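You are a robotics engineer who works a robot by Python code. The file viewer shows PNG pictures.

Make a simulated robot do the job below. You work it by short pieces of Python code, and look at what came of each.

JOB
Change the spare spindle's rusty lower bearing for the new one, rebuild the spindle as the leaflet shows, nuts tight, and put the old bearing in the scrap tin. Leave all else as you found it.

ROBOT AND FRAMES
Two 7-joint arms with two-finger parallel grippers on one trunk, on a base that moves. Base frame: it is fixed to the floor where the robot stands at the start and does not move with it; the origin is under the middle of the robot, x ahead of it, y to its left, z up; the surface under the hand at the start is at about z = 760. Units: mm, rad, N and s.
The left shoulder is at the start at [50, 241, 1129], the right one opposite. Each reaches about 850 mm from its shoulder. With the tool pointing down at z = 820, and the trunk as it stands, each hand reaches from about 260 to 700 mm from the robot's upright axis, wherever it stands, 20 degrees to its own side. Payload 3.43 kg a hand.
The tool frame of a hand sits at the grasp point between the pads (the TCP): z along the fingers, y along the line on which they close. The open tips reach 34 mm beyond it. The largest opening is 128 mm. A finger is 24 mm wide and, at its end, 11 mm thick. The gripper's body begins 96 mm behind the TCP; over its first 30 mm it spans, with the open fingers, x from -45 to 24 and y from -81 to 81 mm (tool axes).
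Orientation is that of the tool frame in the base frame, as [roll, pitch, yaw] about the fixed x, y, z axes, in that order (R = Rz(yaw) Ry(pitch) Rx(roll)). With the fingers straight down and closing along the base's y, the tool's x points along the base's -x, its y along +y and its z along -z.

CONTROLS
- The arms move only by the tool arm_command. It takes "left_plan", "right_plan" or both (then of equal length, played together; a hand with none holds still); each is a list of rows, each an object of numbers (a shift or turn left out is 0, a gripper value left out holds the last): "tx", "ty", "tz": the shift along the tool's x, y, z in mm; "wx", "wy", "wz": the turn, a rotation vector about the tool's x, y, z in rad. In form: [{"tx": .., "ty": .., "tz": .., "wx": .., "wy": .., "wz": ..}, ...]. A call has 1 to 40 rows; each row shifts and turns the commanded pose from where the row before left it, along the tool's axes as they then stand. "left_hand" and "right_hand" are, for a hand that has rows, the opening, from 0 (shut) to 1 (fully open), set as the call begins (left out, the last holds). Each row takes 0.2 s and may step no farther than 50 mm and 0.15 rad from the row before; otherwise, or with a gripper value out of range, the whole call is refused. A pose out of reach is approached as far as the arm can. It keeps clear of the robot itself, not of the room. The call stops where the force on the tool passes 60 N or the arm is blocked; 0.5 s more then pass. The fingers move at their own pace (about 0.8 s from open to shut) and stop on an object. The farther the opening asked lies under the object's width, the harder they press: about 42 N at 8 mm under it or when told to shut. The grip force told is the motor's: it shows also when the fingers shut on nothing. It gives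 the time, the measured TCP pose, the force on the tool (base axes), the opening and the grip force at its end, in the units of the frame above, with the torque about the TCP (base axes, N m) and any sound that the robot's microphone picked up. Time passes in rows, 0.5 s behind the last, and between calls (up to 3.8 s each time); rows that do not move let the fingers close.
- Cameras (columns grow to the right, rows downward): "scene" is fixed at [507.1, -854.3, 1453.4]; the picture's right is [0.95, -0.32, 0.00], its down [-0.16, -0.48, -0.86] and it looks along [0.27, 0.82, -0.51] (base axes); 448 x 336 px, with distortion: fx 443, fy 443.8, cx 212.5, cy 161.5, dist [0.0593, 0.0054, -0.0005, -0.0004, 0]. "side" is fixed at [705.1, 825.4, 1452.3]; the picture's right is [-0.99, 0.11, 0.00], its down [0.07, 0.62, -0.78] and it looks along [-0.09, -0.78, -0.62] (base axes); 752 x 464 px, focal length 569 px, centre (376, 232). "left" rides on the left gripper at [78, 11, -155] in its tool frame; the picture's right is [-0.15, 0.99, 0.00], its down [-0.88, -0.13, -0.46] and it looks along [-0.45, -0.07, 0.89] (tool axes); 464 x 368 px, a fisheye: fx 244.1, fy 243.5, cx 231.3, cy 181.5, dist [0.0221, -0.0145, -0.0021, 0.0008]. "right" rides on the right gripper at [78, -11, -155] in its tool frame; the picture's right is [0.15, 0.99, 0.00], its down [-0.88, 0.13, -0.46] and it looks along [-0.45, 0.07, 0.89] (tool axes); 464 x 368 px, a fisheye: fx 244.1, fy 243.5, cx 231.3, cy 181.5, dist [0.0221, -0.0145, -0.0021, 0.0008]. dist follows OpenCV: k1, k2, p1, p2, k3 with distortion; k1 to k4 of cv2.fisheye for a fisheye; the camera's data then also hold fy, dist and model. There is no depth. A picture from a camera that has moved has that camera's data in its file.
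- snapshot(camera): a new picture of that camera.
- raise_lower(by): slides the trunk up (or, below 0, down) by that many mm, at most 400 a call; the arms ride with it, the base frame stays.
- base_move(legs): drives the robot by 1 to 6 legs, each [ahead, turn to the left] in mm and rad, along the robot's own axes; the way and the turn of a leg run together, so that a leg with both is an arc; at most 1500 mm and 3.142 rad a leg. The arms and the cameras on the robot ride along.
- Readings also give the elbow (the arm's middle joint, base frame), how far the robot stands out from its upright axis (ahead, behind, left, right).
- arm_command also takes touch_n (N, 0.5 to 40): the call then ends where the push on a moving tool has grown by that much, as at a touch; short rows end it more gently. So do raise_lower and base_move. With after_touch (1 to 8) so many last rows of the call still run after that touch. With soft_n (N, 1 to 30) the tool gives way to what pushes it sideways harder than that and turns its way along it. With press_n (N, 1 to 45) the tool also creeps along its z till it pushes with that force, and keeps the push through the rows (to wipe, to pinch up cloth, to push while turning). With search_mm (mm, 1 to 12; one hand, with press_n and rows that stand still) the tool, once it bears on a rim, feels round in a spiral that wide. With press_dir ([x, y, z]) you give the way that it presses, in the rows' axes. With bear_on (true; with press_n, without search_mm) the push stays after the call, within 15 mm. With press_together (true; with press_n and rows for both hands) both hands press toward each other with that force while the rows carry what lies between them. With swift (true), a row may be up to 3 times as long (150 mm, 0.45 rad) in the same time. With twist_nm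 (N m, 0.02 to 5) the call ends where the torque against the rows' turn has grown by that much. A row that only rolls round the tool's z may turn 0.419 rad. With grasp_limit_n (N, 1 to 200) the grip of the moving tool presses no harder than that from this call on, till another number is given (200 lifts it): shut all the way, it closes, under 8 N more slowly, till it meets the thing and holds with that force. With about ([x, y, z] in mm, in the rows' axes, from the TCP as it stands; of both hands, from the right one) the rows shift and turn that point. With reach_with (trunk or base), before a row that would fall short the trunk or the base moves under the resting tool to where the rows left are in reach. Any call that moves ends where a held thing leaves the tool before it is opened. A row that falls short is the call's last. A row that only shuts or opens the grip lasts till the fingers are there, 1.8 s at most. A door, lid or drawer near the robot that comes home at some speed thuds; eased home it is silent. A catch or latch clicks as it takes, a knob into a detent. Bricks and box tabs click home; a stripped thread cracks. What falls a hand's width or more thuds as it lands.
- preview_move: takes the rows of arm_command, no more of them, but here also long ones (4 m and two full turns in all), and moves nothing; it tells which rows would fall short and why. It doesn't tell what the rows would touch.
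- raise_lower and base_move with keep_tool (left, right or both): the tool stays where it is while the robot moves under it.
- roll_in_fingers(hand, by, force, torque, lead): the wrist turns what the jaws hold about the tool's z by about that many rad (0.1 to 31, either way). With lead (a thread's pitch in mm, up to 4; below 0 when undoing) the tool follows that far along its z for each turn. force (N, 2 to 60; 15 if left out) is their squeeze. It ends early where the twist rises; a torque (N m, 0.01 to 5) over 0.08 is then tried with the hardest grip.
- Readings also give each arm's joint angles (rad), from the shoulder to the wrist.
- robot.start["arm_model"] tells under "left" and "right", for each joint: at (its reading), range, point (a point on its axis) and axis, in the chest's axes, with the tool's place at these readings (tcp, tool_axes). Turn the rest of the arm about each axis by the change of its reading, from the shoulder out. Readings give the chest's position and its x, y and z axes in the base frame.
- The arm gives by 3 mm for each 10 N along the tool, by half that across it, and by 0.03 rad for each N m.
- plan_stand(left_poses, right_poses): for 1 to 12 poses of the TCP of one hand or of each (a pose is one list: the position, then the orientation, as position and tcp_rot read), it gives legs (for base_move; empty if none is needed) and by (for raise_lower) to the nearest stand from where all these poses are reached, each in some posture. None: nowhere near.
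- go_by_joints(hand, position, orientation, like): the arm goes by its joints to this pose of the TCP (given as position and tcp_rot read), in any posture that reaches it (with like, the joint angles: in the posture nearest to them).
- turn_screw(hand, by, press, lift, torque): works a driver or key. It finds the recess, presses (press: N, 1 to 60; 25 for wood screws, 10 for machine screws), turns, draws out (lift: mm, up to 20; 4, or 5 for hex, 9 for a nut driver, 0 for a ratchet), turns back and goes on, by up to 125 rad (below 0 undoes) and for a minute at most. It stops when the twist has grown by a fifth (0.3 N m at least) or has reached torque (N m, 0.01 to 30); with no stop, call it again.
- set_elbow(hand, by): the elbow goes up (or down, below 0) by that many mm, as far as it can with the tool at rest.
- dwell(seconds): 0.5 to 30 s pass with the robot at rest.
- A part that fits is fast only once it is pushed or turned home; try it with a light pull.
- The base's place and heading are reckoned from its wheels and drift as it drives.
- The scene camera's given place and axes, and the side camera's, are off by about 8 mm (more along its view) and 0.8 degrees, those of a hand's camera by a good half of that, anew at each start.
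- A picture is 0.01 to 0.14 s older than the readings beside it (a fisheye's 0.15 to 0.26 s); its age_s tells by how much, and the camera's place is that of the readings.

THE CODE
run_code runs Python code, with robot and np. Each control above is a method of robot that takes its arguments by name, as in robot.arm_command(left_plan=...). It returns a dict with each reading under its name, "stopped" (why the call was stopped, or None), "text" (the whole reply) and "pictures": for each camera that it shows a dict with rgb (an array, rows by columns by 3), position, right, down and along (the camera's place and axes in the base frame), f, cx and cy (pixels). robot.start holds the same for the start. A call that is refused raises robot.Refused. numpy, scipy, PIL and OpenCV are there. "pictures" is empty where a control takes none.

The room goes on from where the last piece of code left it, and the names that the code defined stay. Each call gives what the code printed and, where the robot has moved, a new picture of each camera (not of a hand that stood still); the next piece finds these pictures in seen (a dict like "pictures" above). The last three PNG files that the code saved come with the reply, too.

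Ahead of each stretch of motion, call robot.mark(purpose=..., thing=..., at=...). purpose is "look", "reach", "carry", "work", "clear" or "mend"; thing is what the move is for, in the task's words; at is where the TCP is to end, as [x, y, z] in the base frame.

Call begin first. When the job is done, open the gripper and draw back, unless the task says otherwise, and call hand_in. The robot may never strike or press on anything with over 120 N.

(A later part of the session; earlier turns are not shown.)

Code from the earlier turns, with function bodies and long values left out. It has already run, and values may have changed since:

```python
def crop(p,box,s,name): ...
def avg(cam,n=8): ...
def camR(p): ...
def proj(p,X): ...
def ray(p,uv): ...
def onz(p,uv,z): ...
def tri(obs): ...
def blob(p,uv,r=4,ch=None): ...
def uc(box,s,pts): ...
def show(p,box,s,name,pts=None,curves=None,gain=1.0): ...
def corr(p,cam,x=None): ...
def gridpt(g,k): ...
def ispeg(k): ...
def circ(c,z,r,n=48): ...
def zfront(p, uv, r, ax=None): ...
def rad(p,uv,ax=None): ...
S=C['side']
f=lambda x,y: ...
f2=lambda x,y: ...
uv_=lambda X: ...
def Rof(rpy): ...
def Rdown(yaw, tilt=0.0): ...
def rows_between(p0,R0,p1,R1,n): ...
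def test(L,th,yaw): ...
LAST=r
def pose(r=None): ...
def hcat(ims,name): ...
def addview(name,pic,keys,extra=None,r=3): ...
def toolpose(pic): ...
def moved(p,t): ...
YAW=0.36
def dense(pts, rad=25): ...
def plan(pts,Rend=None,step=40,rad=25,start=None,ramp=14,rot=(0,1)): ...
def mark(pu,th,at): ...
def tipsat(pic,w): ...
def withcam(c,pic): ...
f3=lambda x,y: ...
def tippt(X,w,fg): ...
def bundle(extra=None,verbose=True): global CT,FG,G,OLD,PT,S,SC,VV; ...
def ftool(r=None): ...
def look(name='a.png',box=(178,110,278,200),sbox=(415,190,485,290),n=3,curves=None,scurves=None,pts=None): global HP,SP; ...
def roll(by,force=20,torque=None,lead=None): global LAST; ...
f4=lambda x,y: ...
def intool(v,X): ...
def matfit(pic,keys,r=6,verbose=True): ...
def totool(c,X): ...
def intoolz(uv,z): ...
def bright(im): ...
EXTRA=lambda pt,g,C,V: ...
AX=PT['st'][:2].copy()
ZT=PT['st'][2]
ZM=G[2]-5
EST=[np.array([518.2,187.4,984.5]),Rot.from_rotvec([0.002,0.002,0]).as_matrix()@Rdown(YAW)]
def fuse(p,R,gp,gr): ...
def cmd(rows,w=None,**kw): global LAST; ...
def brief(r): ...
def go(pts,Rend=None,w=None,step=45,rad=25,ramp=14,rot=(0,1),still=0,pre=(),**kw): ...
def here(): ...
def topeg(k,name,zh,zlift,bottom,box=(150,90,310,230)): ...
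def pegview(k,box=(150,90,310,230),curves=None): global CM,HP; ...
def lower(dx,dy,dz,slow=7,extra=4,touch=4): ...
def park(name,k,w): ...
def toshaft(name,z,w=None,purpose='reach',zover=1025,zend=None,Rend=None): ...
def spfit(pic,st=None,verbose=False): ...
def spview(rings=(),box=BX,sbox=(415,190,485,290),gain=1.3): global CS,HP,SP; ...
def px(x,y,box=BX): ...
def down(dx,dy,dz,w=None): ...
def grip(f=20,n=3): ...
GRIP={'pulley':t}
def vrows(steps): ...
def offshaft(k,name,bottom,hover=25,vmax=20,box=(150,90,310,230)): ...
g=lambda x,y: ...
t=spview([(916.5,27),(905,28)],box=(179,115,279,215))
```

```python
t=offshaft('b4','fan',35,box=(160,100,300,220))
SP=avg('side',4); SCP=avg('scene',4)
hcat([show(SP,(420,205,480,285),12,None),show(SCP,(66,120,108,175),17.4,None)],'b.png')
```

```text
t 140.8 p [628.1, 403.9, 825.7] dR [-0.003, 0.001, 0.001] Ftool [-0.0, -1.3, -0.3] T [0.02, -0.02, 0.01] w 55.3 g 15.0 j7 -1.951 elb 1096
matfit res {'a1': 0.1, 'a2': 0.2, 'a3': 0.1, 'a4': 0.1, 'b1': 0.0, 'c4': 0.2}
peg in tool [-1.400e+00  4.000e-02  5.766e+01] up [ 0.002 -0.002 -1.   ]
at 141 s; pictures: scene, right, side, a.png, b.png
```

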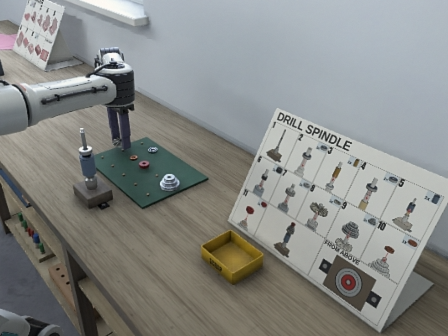

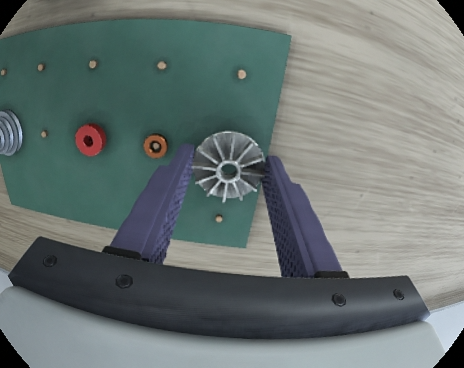

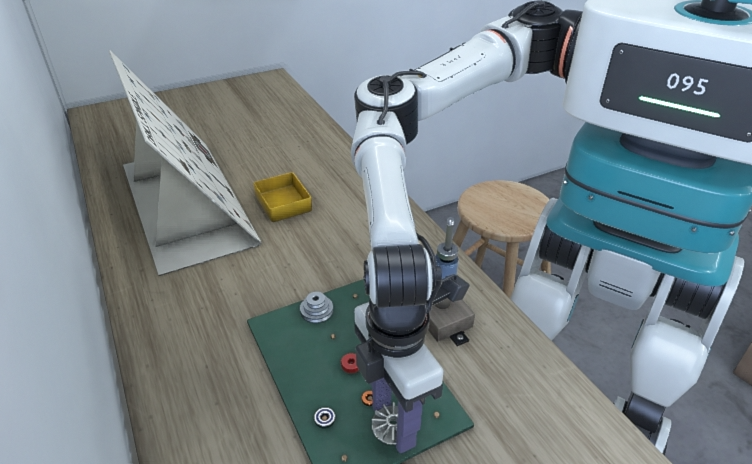

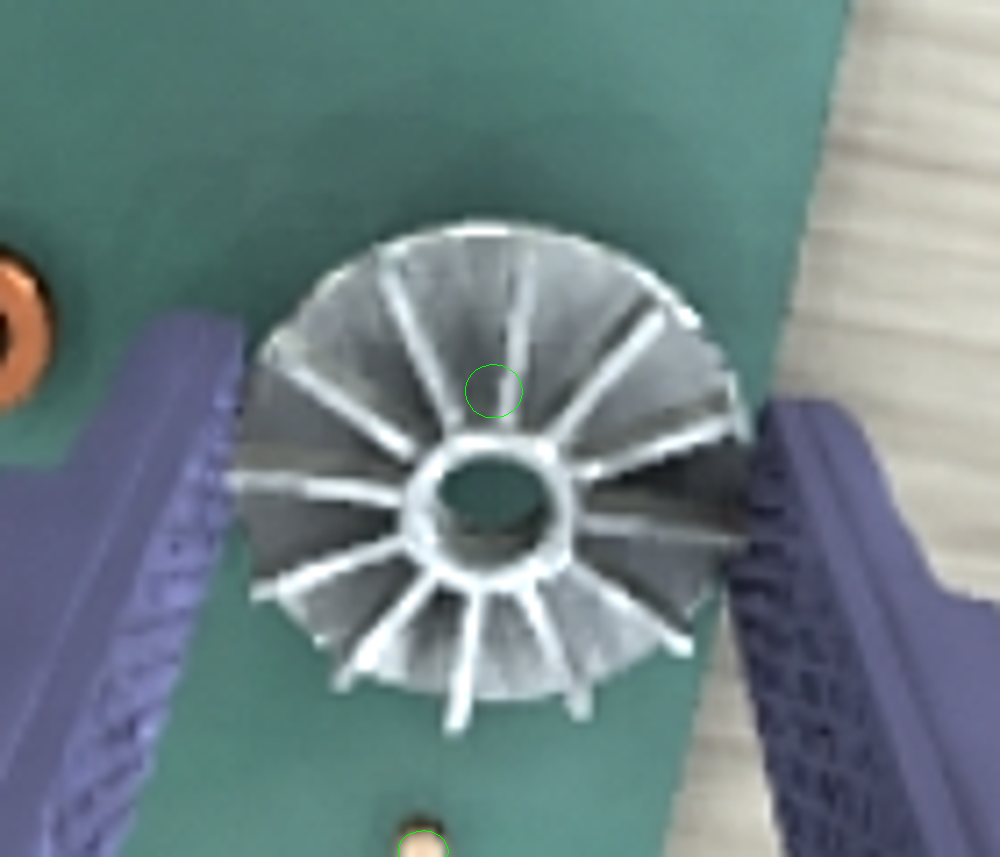

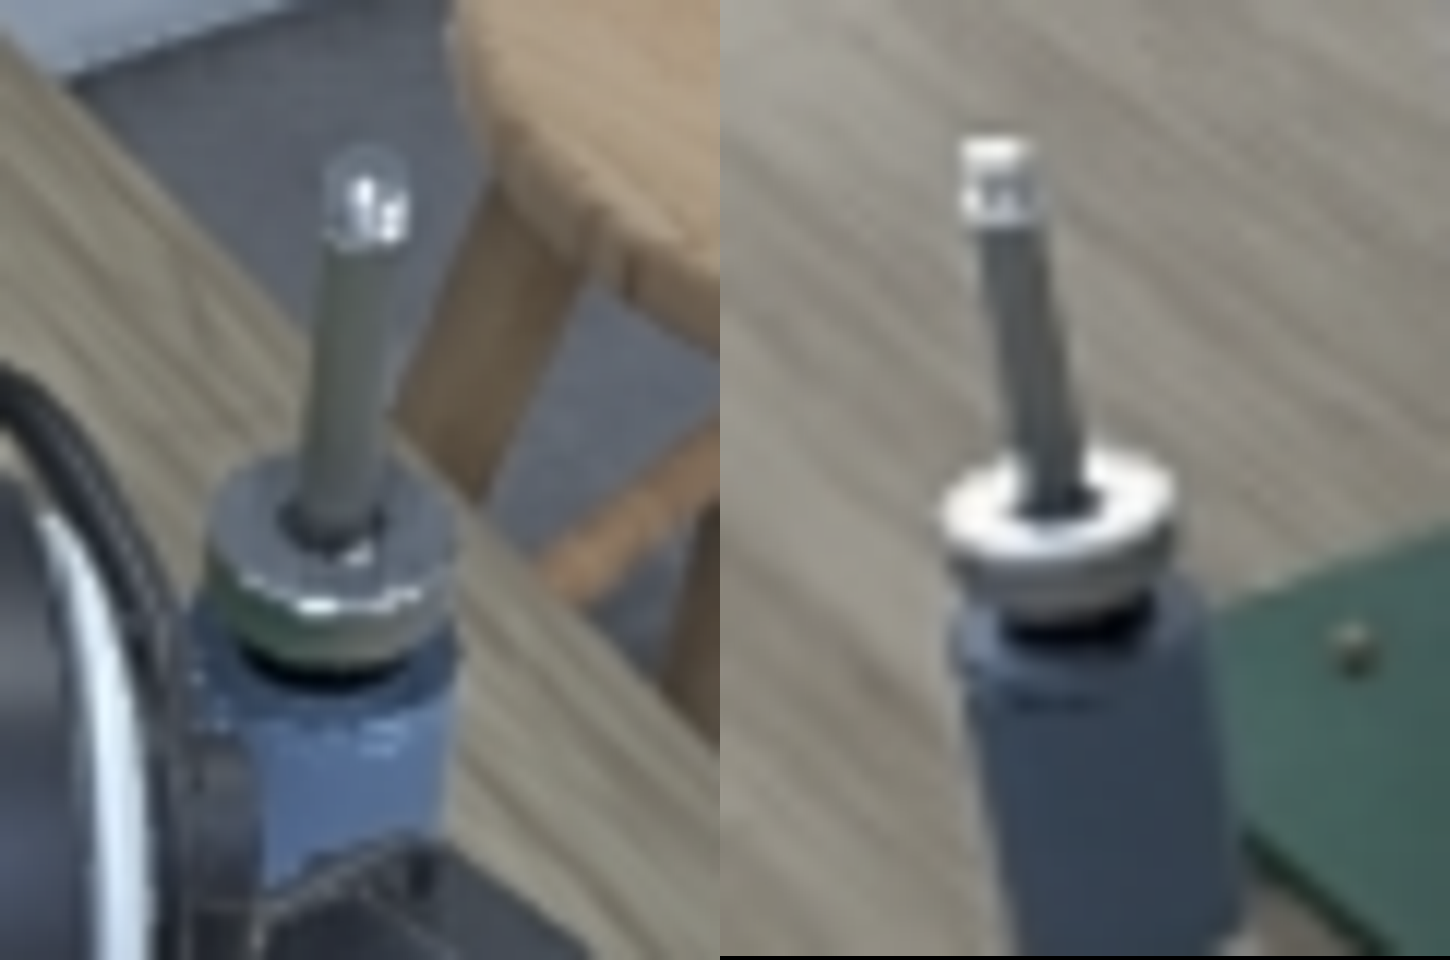

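```python
o=intoolz(uc((160,100),1000/140,(491,512)),21.5); print('bore in tool',o.round(2))
lower(t[0]-o[0],t[1]-o[1],t[2]+5-35)
t=pegview('b4',(180,120,280,210))
g=lambda x,y: uc((420,205),12,(x,y))
print('ring top',rad(S,g(333,527)),'sides',rad(S,g(208,520)),rad(S,g(456,535)),'front top',zfront(S,g(328,606),15),'front bottom',zfront(S,g(322,665),15),'collar bottom',zfront(S,g(320,690),11),'hous top',zfront(S,g(318,732),17.5))
g2=lambda x,y: uc((66,120),17.4,(x,y))
print('ring top',rad(SC,g2(338,505)),'sides',rad(SC,g2(222,520)),rad(SC,g2(455,495)),'front top',zfront(SC,g2(345,560),15),'front bottom',zfront(SC,g2(352,617),15),'collar',rad(SC,g2(283,630)),rad(SC,g2(435,615)),zfront(SC,g2(360,657),10),'hous top',zfront(SC,g2(365,692),17.5))
```

```text
bore in tool [-0.96  0.06 21.5 ]
t 142.8 p [629.0, 404.6, 802.3] dR [-0.003, 0.001, 0.001] Ftool [-0.9, -0.7, -1.2] T [0.01, 0.01, -0.04] w 55.3 g 15.7 j7 -1.97 elb 1082
    stopped in row 5 (right hand): the force on the tool changed by as much as was asked; the commanded pose now lies on the row's line, as far along as the tool got
matfit res {'a1': 0.3, 'a2': 0.4, 'a3': 0.2, 'a4': 0.0, 'b1': 0.1, 'c4': 0.1}
peg in tool [ 0.41 -0.6  30.93] up [ 0.002 -0.002 -1.   ]
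ring top (-0.3, np.float64(905.3)) sides (15.3, np.float64(904.6)) (-15.6, np.float64(906.5)) front top 905.0878289884137 front bottom 895.3833116971067 collar bottom 887.7340749854977 hous top 886.4424432795239
ring top (0.1, np.float64(905.0)) sides (16.3, np.float64(905.5)) (-16.1, np.float64(903.9)) front top 903.8601727015161 front bottom 894.5095903563624 collar (10.7, np.float64(886.1)) (-10.6, np.float64(884.7)) 885.0873575243231 hous top 883.3862048063514
at 143 s; pictures: scene, right, side, a.png
```

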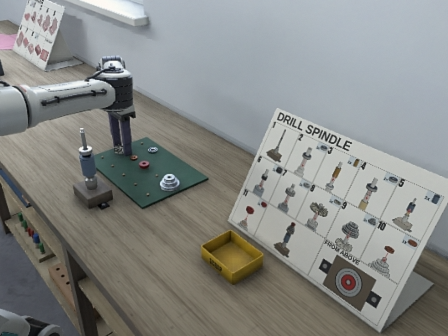

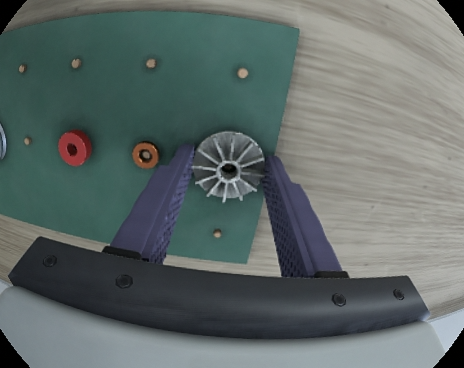

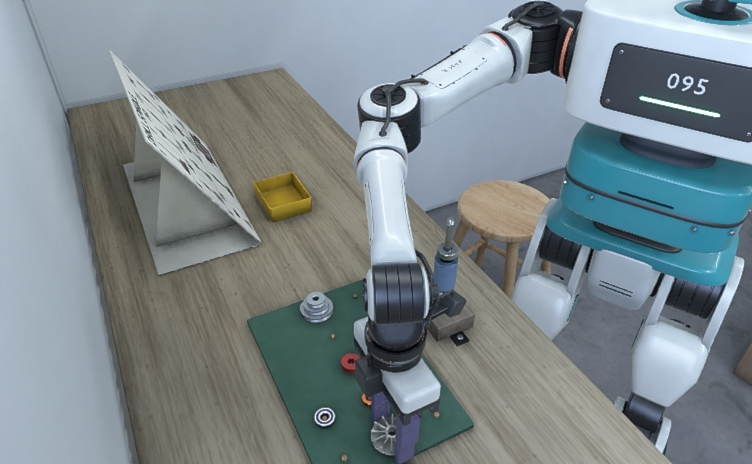

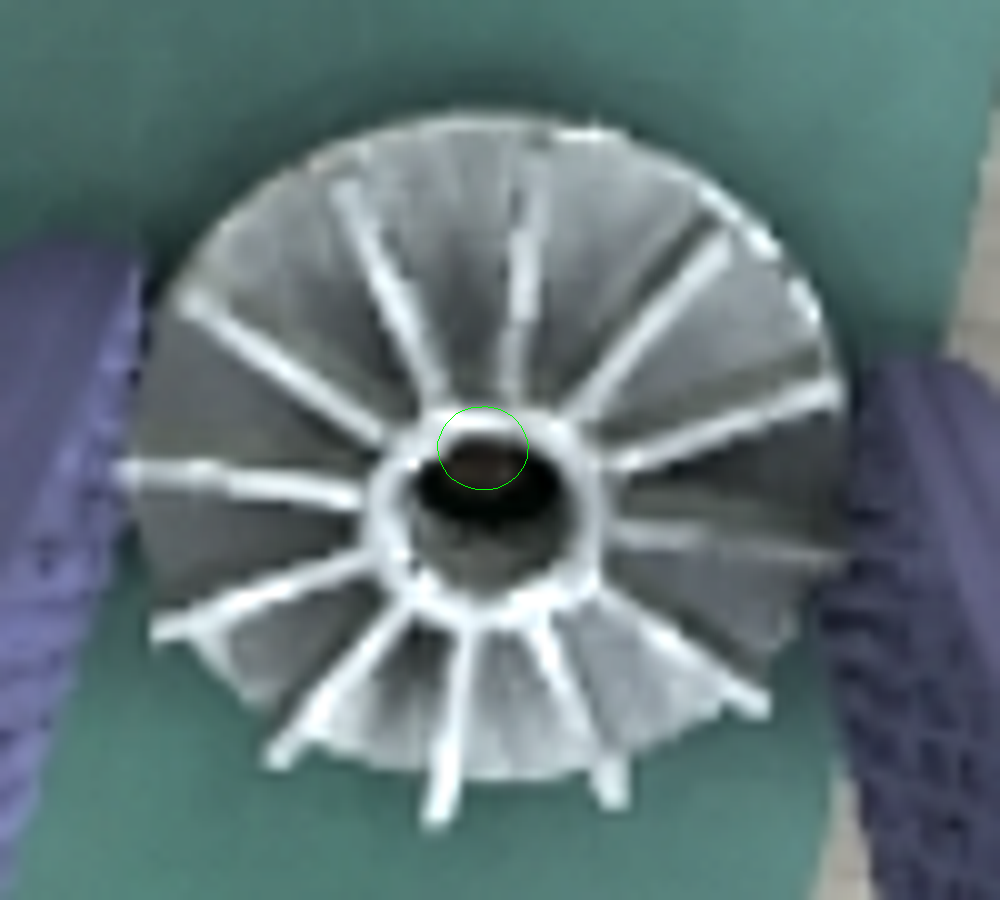

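```python
park('fan','b4',66)
p=here(); mark('reach','grey ring nut',[*AX,931])
# keep the jaws wide until they are above the fan
toshaft('grey ring nut',950,w=66,zend=931)
t=spview([(905,15.5)],box=(189,135,269,215))
```

```text
t 143.6 p [629.1, 404.6, 802.3] dR [-0.001, 0.002, 0.001] Ftool [0.2, 0.2, 0.0] T [-0.01, 0.03, -0.03] w 66.1 g 0.1 j7 -1.97 elb 1082
t 146.8 p [518.0, 188.0, 948.2] dR [-0.003, 0.001, 0.001] Ftool [0.8, 0.2, 0.7] T [0.03, -0.02, -0.02] w 66.1 g 0.0 j7 -1.408 elb 1154
spfit n 5 res [0.3, 0.1, 0.1, 0.1, 0.2] shaft top in tool [ -0.45   0.7  -13.88] up [ 0.004 -0.    -1.   ]
at 147 s; pictures: scene, right, side, a.png
```

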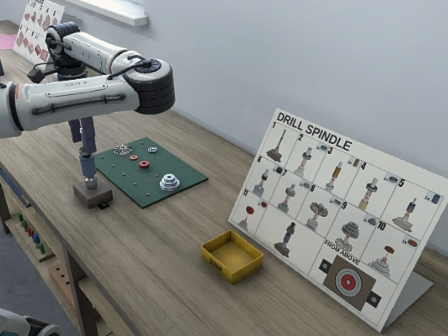

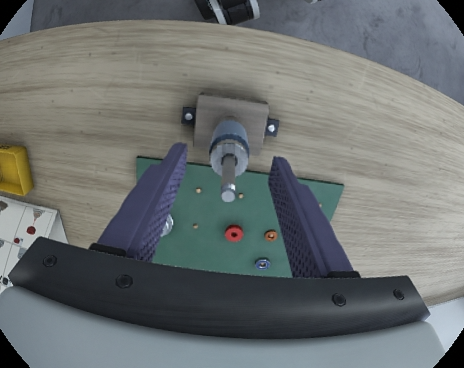

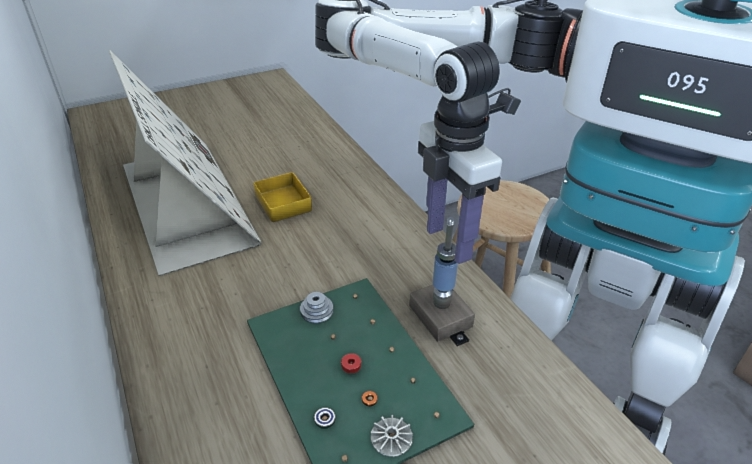

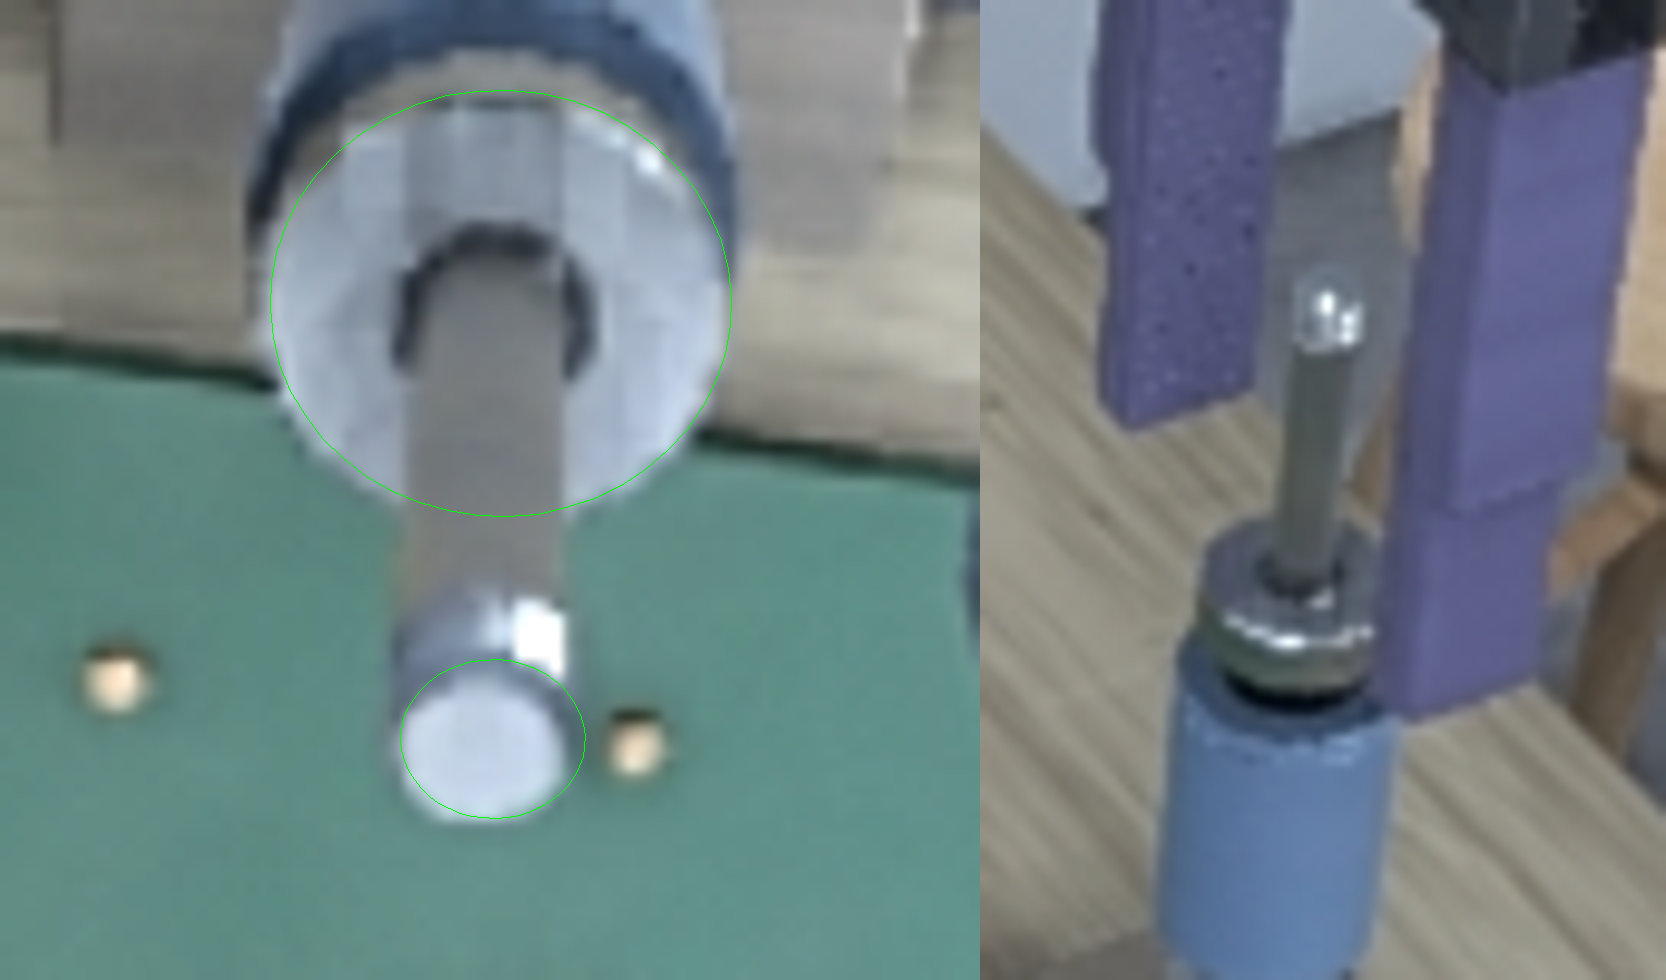

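```python
CS=spfit(HP,px(483,752,(189,135,269,215))); t=totool(CS,[*AX,900]); print(t)
down(t[0],t[1],t[2]-30.3,w=42)
t=spview([(905,16)],box=(189,140,269,225)); GRIP['ring']=t
```

```text
spfit n 6 res [0.3, 0.0, 0.1, 0.0, 0.2, 0.0] shaft top in tool [ -0.94   0.27 -14.31] up [ 0.001 -0.002 -1.   ]
[-1.01197688  0.38070445 47.94947197]
t 147.6 p [518.7, 189.3, 930.6] dR [0.001, -0.002, -0.0] Ftool [0.1, -0.3, 0.5] T [0.0, -0.0, 0.02] w 54.0 g 0.1 j7 -1.408 elb 1148
spfit n 6 res [0.2, 0.1, 0.2, 0.0, 0.2, 0.0] shaft top in tool [  0.55  -0.39 -31.99] up [-0.001  0.005 -1.   ]
at 148 s; pictures: scene, right, side, a.png
```

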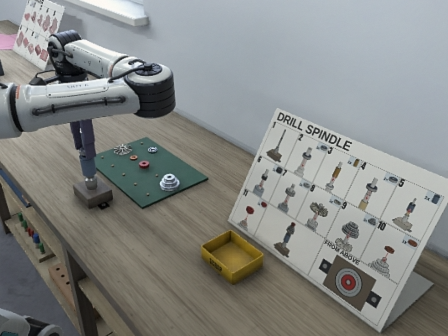

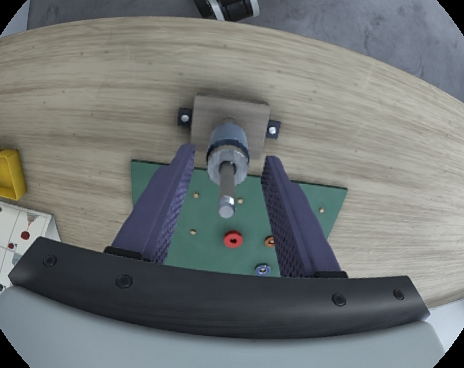

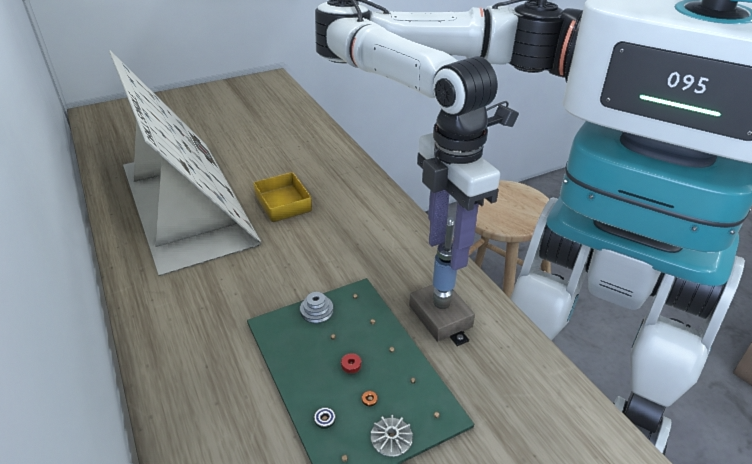

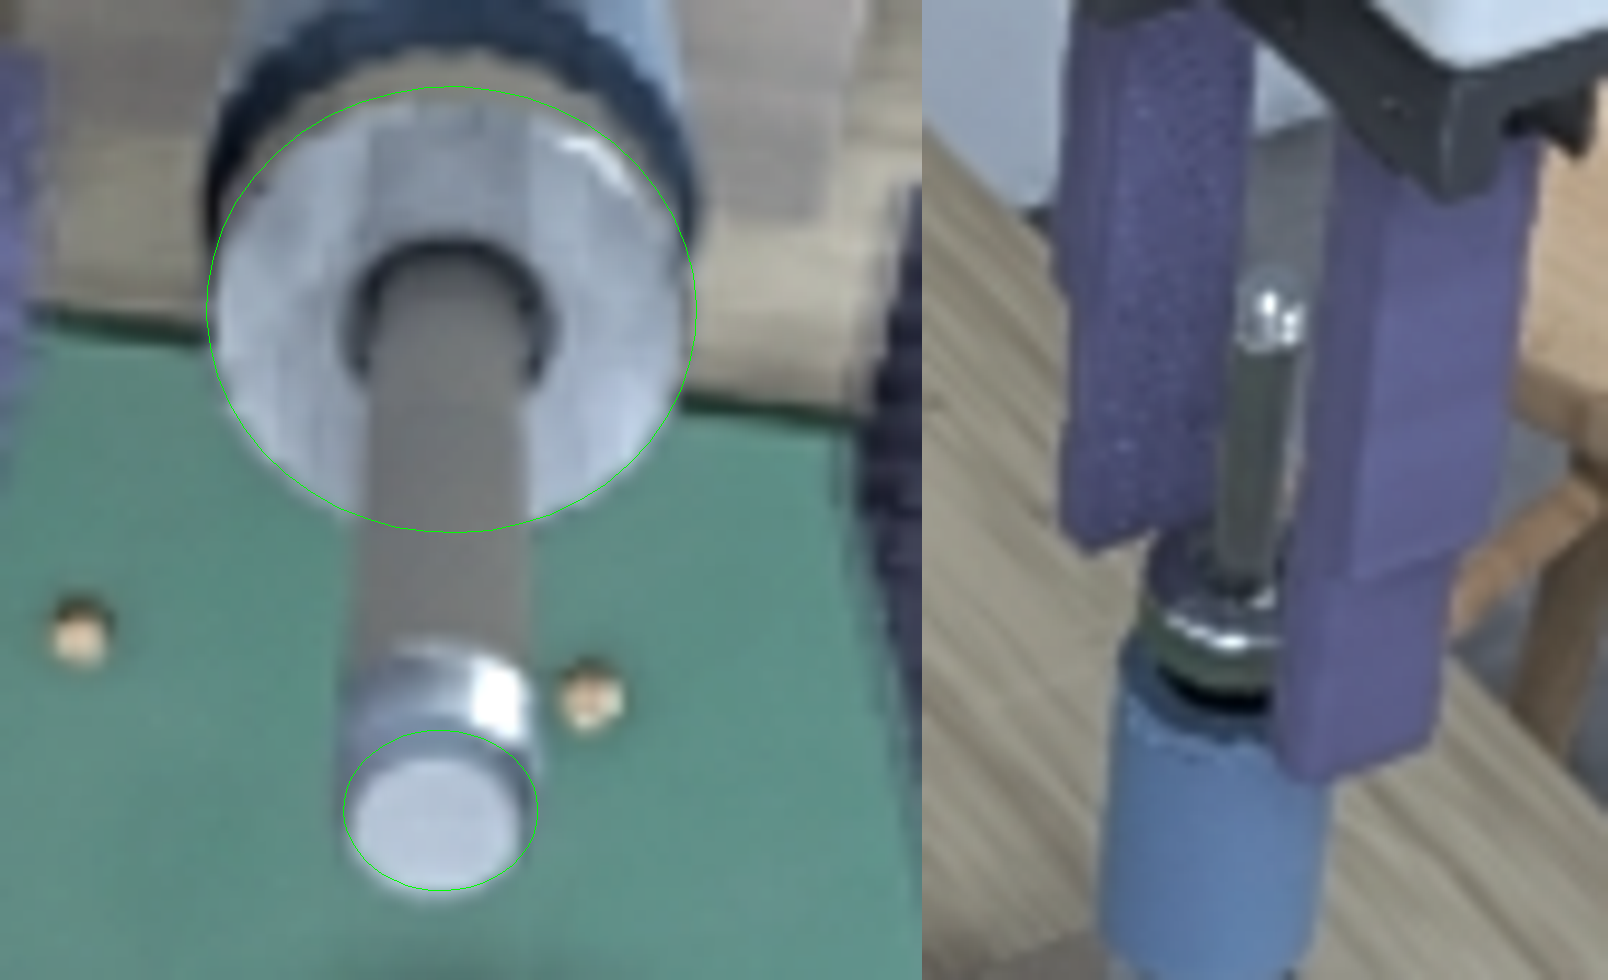

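```python
def roll(by,force=20,torque=None,lead=None):
    global LAST
    kw=dict(hand='right',by=by,force=force)
    if torque is not None: kw['torque']=torque
    if lead is not None: kw['lead']=lead
    r=robot.roll_in_fingers(**kw); LAST=r; EST[0],EST[1]=pose(r); brief(r); return r
mark('work','grey ring nut',[*AX,939])
r=roll(-31,20,1.0,-1.5)
look(box=(189,135,269,225),sbox=(415,200,485,300))
```

```text
t 219.3 p [518.9, 189.2, 936.0] dR [-0.003, 0.007, 1.216] Ftool [0.5, 0.2, 1.0] T [0.01, 0.03, -0.02] w 47.6 g 0.0 j7 -2.618 elb 1073
    fingers rolled: -16.93
    strokes: 6
cam pose [518.6 188.5 936. ]
at 219 s; pictures: scene, right, side, a.png
```

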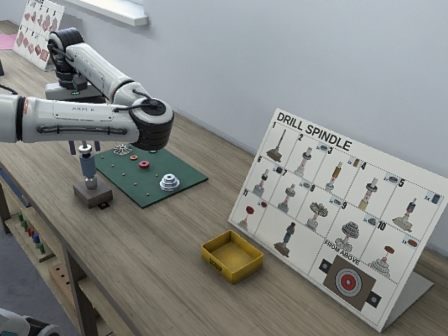

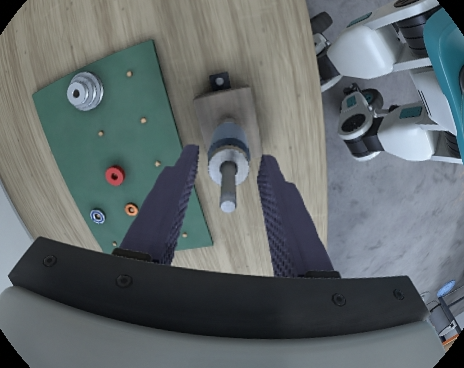

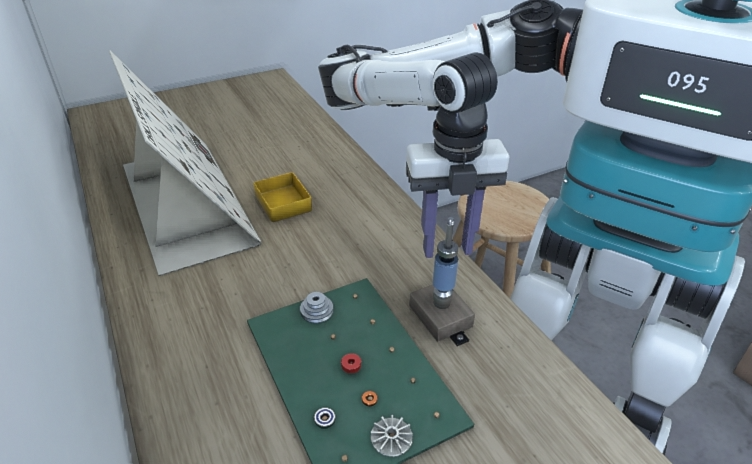

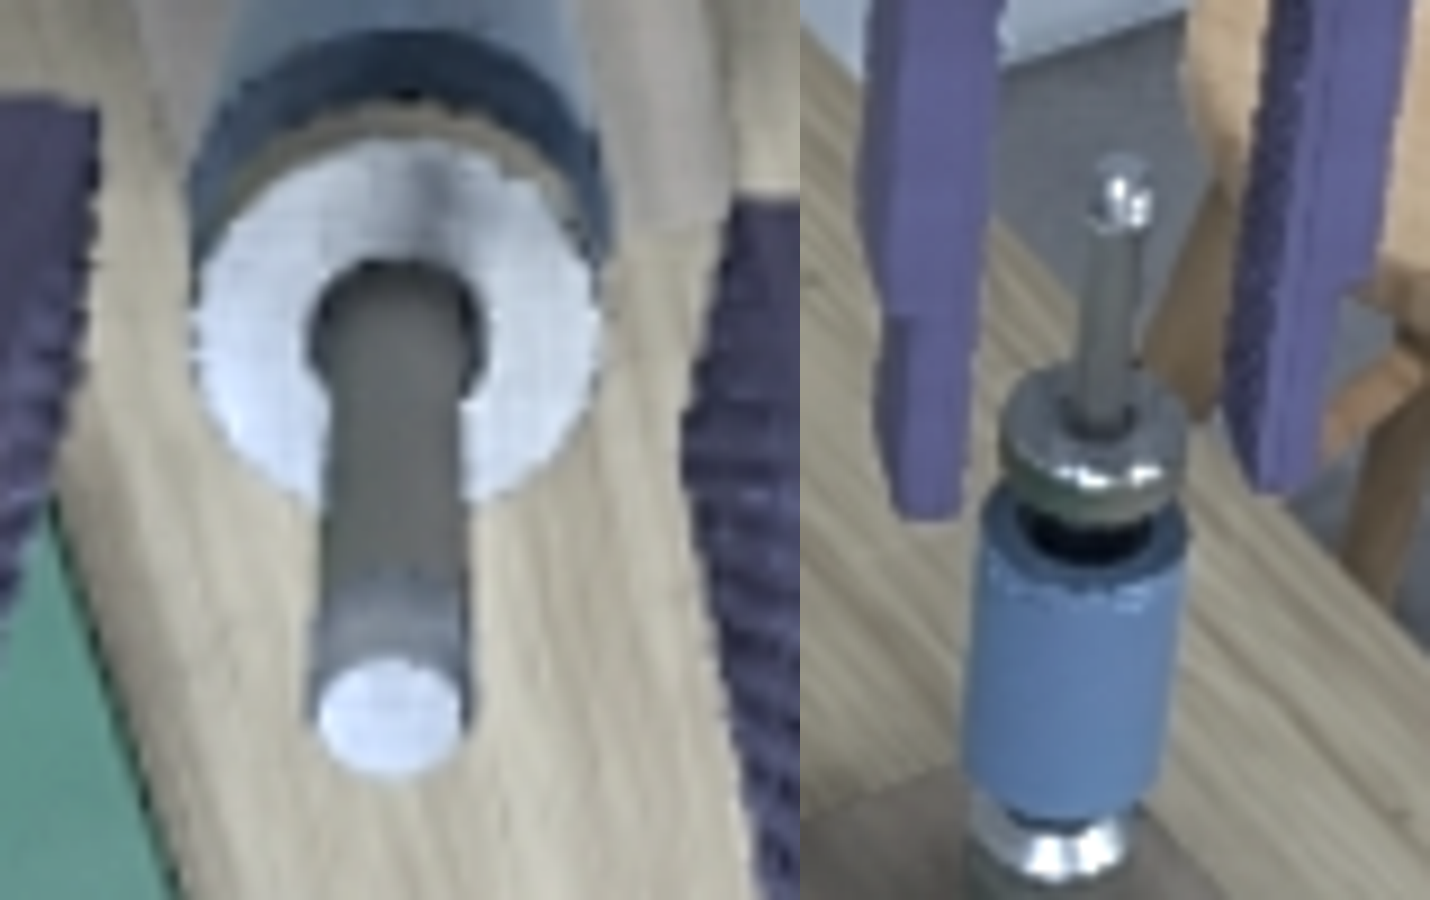

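```python
mark('work','grey ring nut',[*AX,941])
r=roll(-31,20,1.0,-1.5)
look(box=(189,135,269,225),sbox=(415,200,485,300))
```

```text
t 260.6 p [519.6, 190.6, 942.3] dR [-0.009, 0.013, 1.213] Ftool [0.3, 0.2, -0.2] T [-0.03, 0.03, 0.02] w 30.9 g 42.0 j7 -2.615 elb 1099
    fingers rolled: -6.283
    strokes: 5
    stopped: it has come off its thread and is still held
cam pose [519.  189.5 942.2]
at 261 s; pictures: scene, right, side, a.png
```

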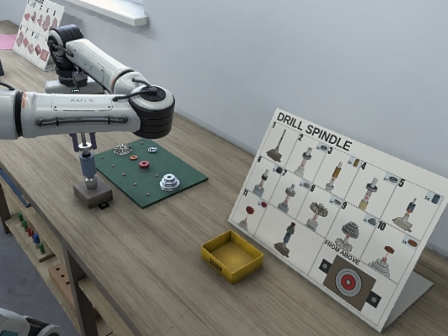

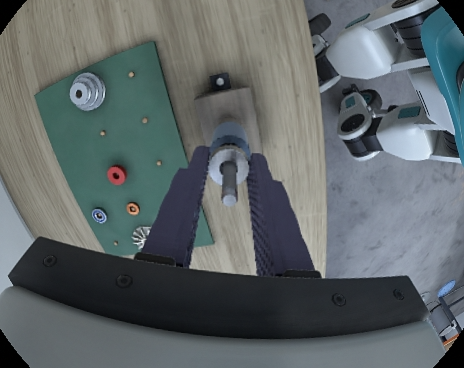

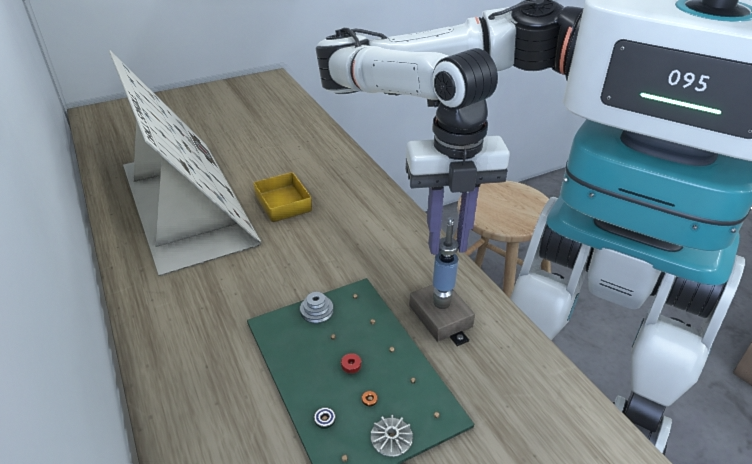

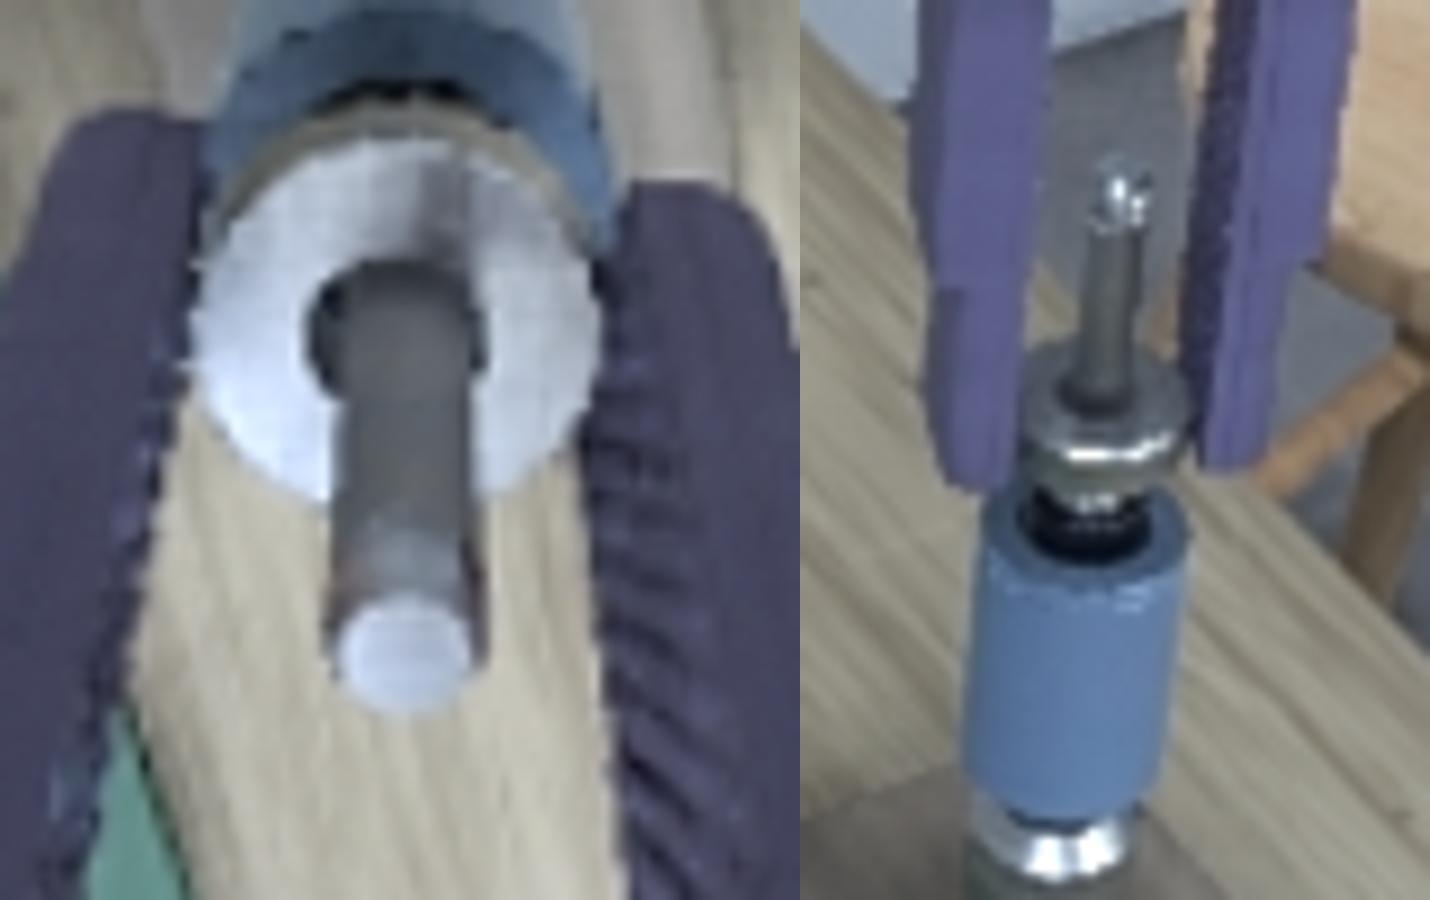

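```python
EST[0]=np.array([519.2,189.9,942.2])
def offshaft(k,name,bottom,hover=25,vmax=20,box=(150,90,310,230),dxy=(0,0)):
    P=gridpt(G,k); p=here(); zc=ZT+bottom+3; d=zc-p[2]; steps=[]; s=4
    while sum(steps)<d: steps.append(min(s,vmax)); s+=4
    steps=np.array(steps)*d/sum(steps); pre=vrows(steps); p1=p+[dxy[0],dxy[1],d]
    e=EST[1].T@np.array([dxy[0],dxy[1],0.])
    for q in pre[:2]: q['tx']+=float(e[0]/2); q['ty']+=float(e[1]/2)
    mark('carry',name,[*P[:2],ZM+bottom])
    rows=pre+plan([p1+[0,0,22],[*P[:2],p1[2]-20],[*P[:2],ZM+bottom+hover]],Rdown(YAW),45,[16,100],start=(p1,EST[1].copy()),ramp=18,rot=(0.02,0.75))
    cmd(rows); return pegview(k,box)
t=offshaft('b1','grey ring nut',35.5,dxy=(-0.6,-0.5))
SP=avg('side',4); SCP=avg('scene',4)
hcat([show(SP,(420,205,480,285),12,None,gain=1.3),show(SCP,(66,120,108,175),17.4,None,gain=1.3)],'b.png')
```

```text
t 264.8 p [697.8, 220.8, 824.9] dR [-0.0, -0.003, 0.003] Ftool [-0.5, 0.4, 0.1] T [0.0, -0.01, -0.02] w 31.1 g 18.4 j7 -2.032 elb 1097
matfit res {'a0': 0.1, 'a1': 0.3, 'a2': 0.2, 'a3': 0.1, 'a4': 0.1, 'c4': 0.5}
peg in tool [-0.7   1.26 57.94] up [-0.002 -0.003 -1.   ]
at 265 s; pictures: scene, right, side, a.png, b.png
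```

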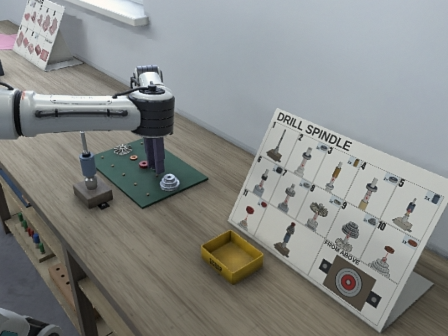

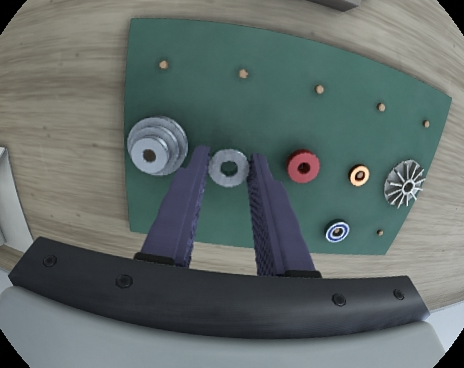

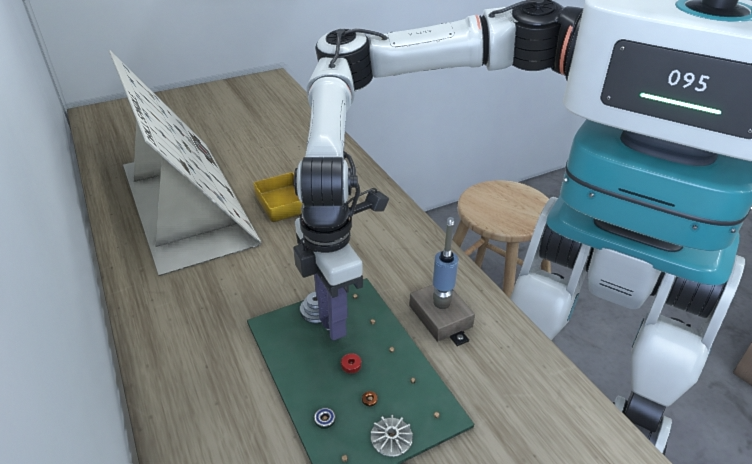

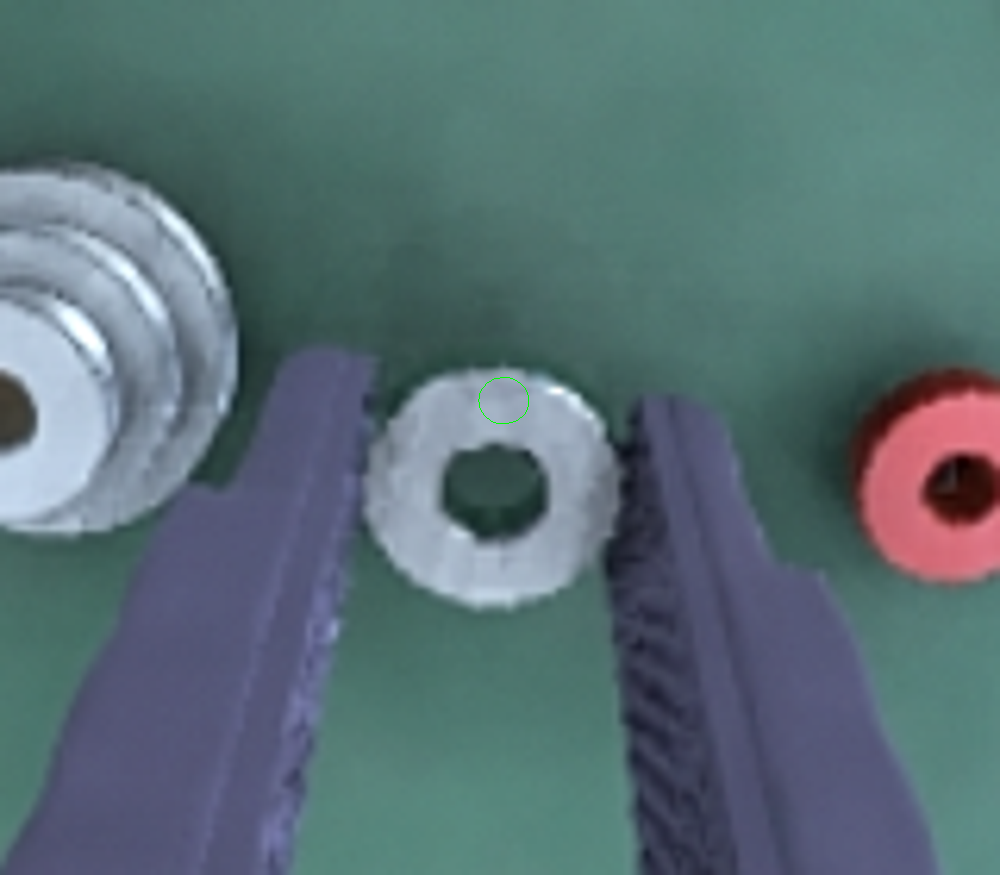

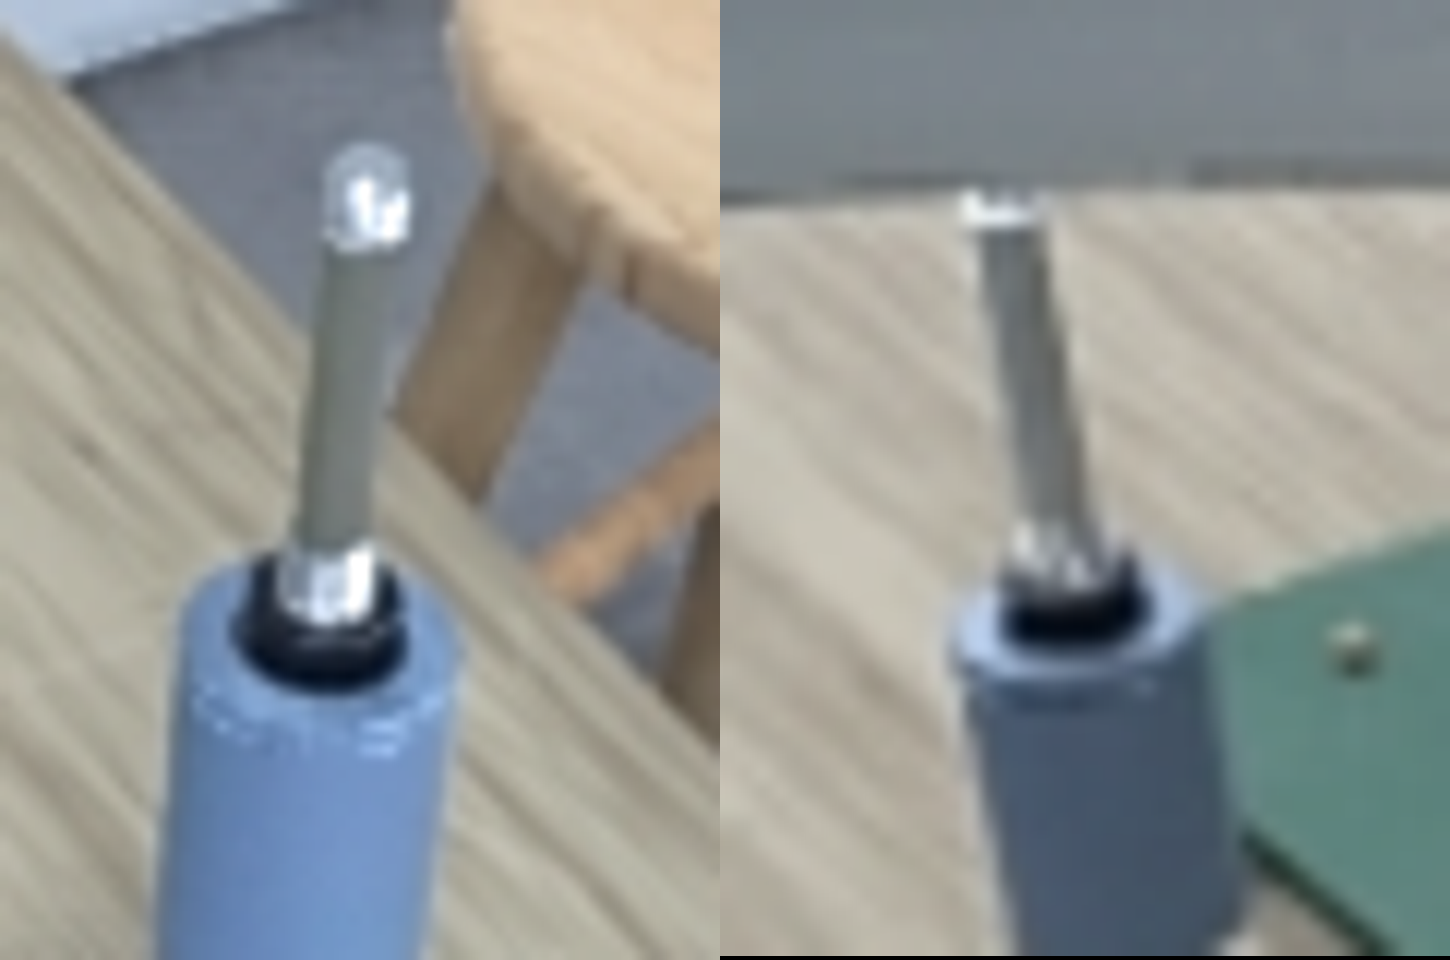

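```python
o=intoolz(uc((150,90),6.25,(495,492)),24.5); print('bore in tool',o.round(2))
lower(t[0]-o[0],t[1]-o[1],t[2]+5-35.5)
t=pegview('b1',(180,120,280,210))
print('collar sides',rad(S,g(243,600)),rad(S,g(404,608)),'front top',zfront(S,g(324,646),10),'front bottom',zfront(S,g(320,690),10),'hous sides',rad(S,g(180,630)),rad(S,g(462,650)),'hous top',zfront(S,g(318,732),17.5),'thread top',zfront(S,g(330,565),6),'thread foot',zfront(S,g(328,622),6))
```

```text
bore in tool [ 0.14  0.21 24.5 ]
t 266.9 p [699.2, 220.9, 801.2] dR [-0.0, -0.003, 0.003] Ftool [1.0, -0.1, -0.1] T [0.04, 0.05, 0.03] w 31.1 g 18.6 j7 -2.042 elb 1094
    stopped in row 6 (right hand): the force on the tool changed by as much as was asked; the commanded pose now lies on the row's line, as far along as the tool got
matfit res {'a0': 0.1, 'a1': 0.1, 'a2': 0.1, 'a3': 0.1, 'a4': 0.1, 'c4': 0.1}
peg in tool [ 0.47  1.21 30.86] up [-0.001 -0.004 -1.   ]
collar sides (10.0, np.float64(891.9)) (-10.2, np.float64(893.5)) front top 894.2041815175404 front bottom 886.8577080491228 hous sides (17.6, np.float64(886.1)) (-18.0, np.float64(887.8)) hous top 886.4424432795239 thread top 904.1347203386767 thread foot 894.7452569966654
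at 267 s; pictures: scene, right, side, a.png
```

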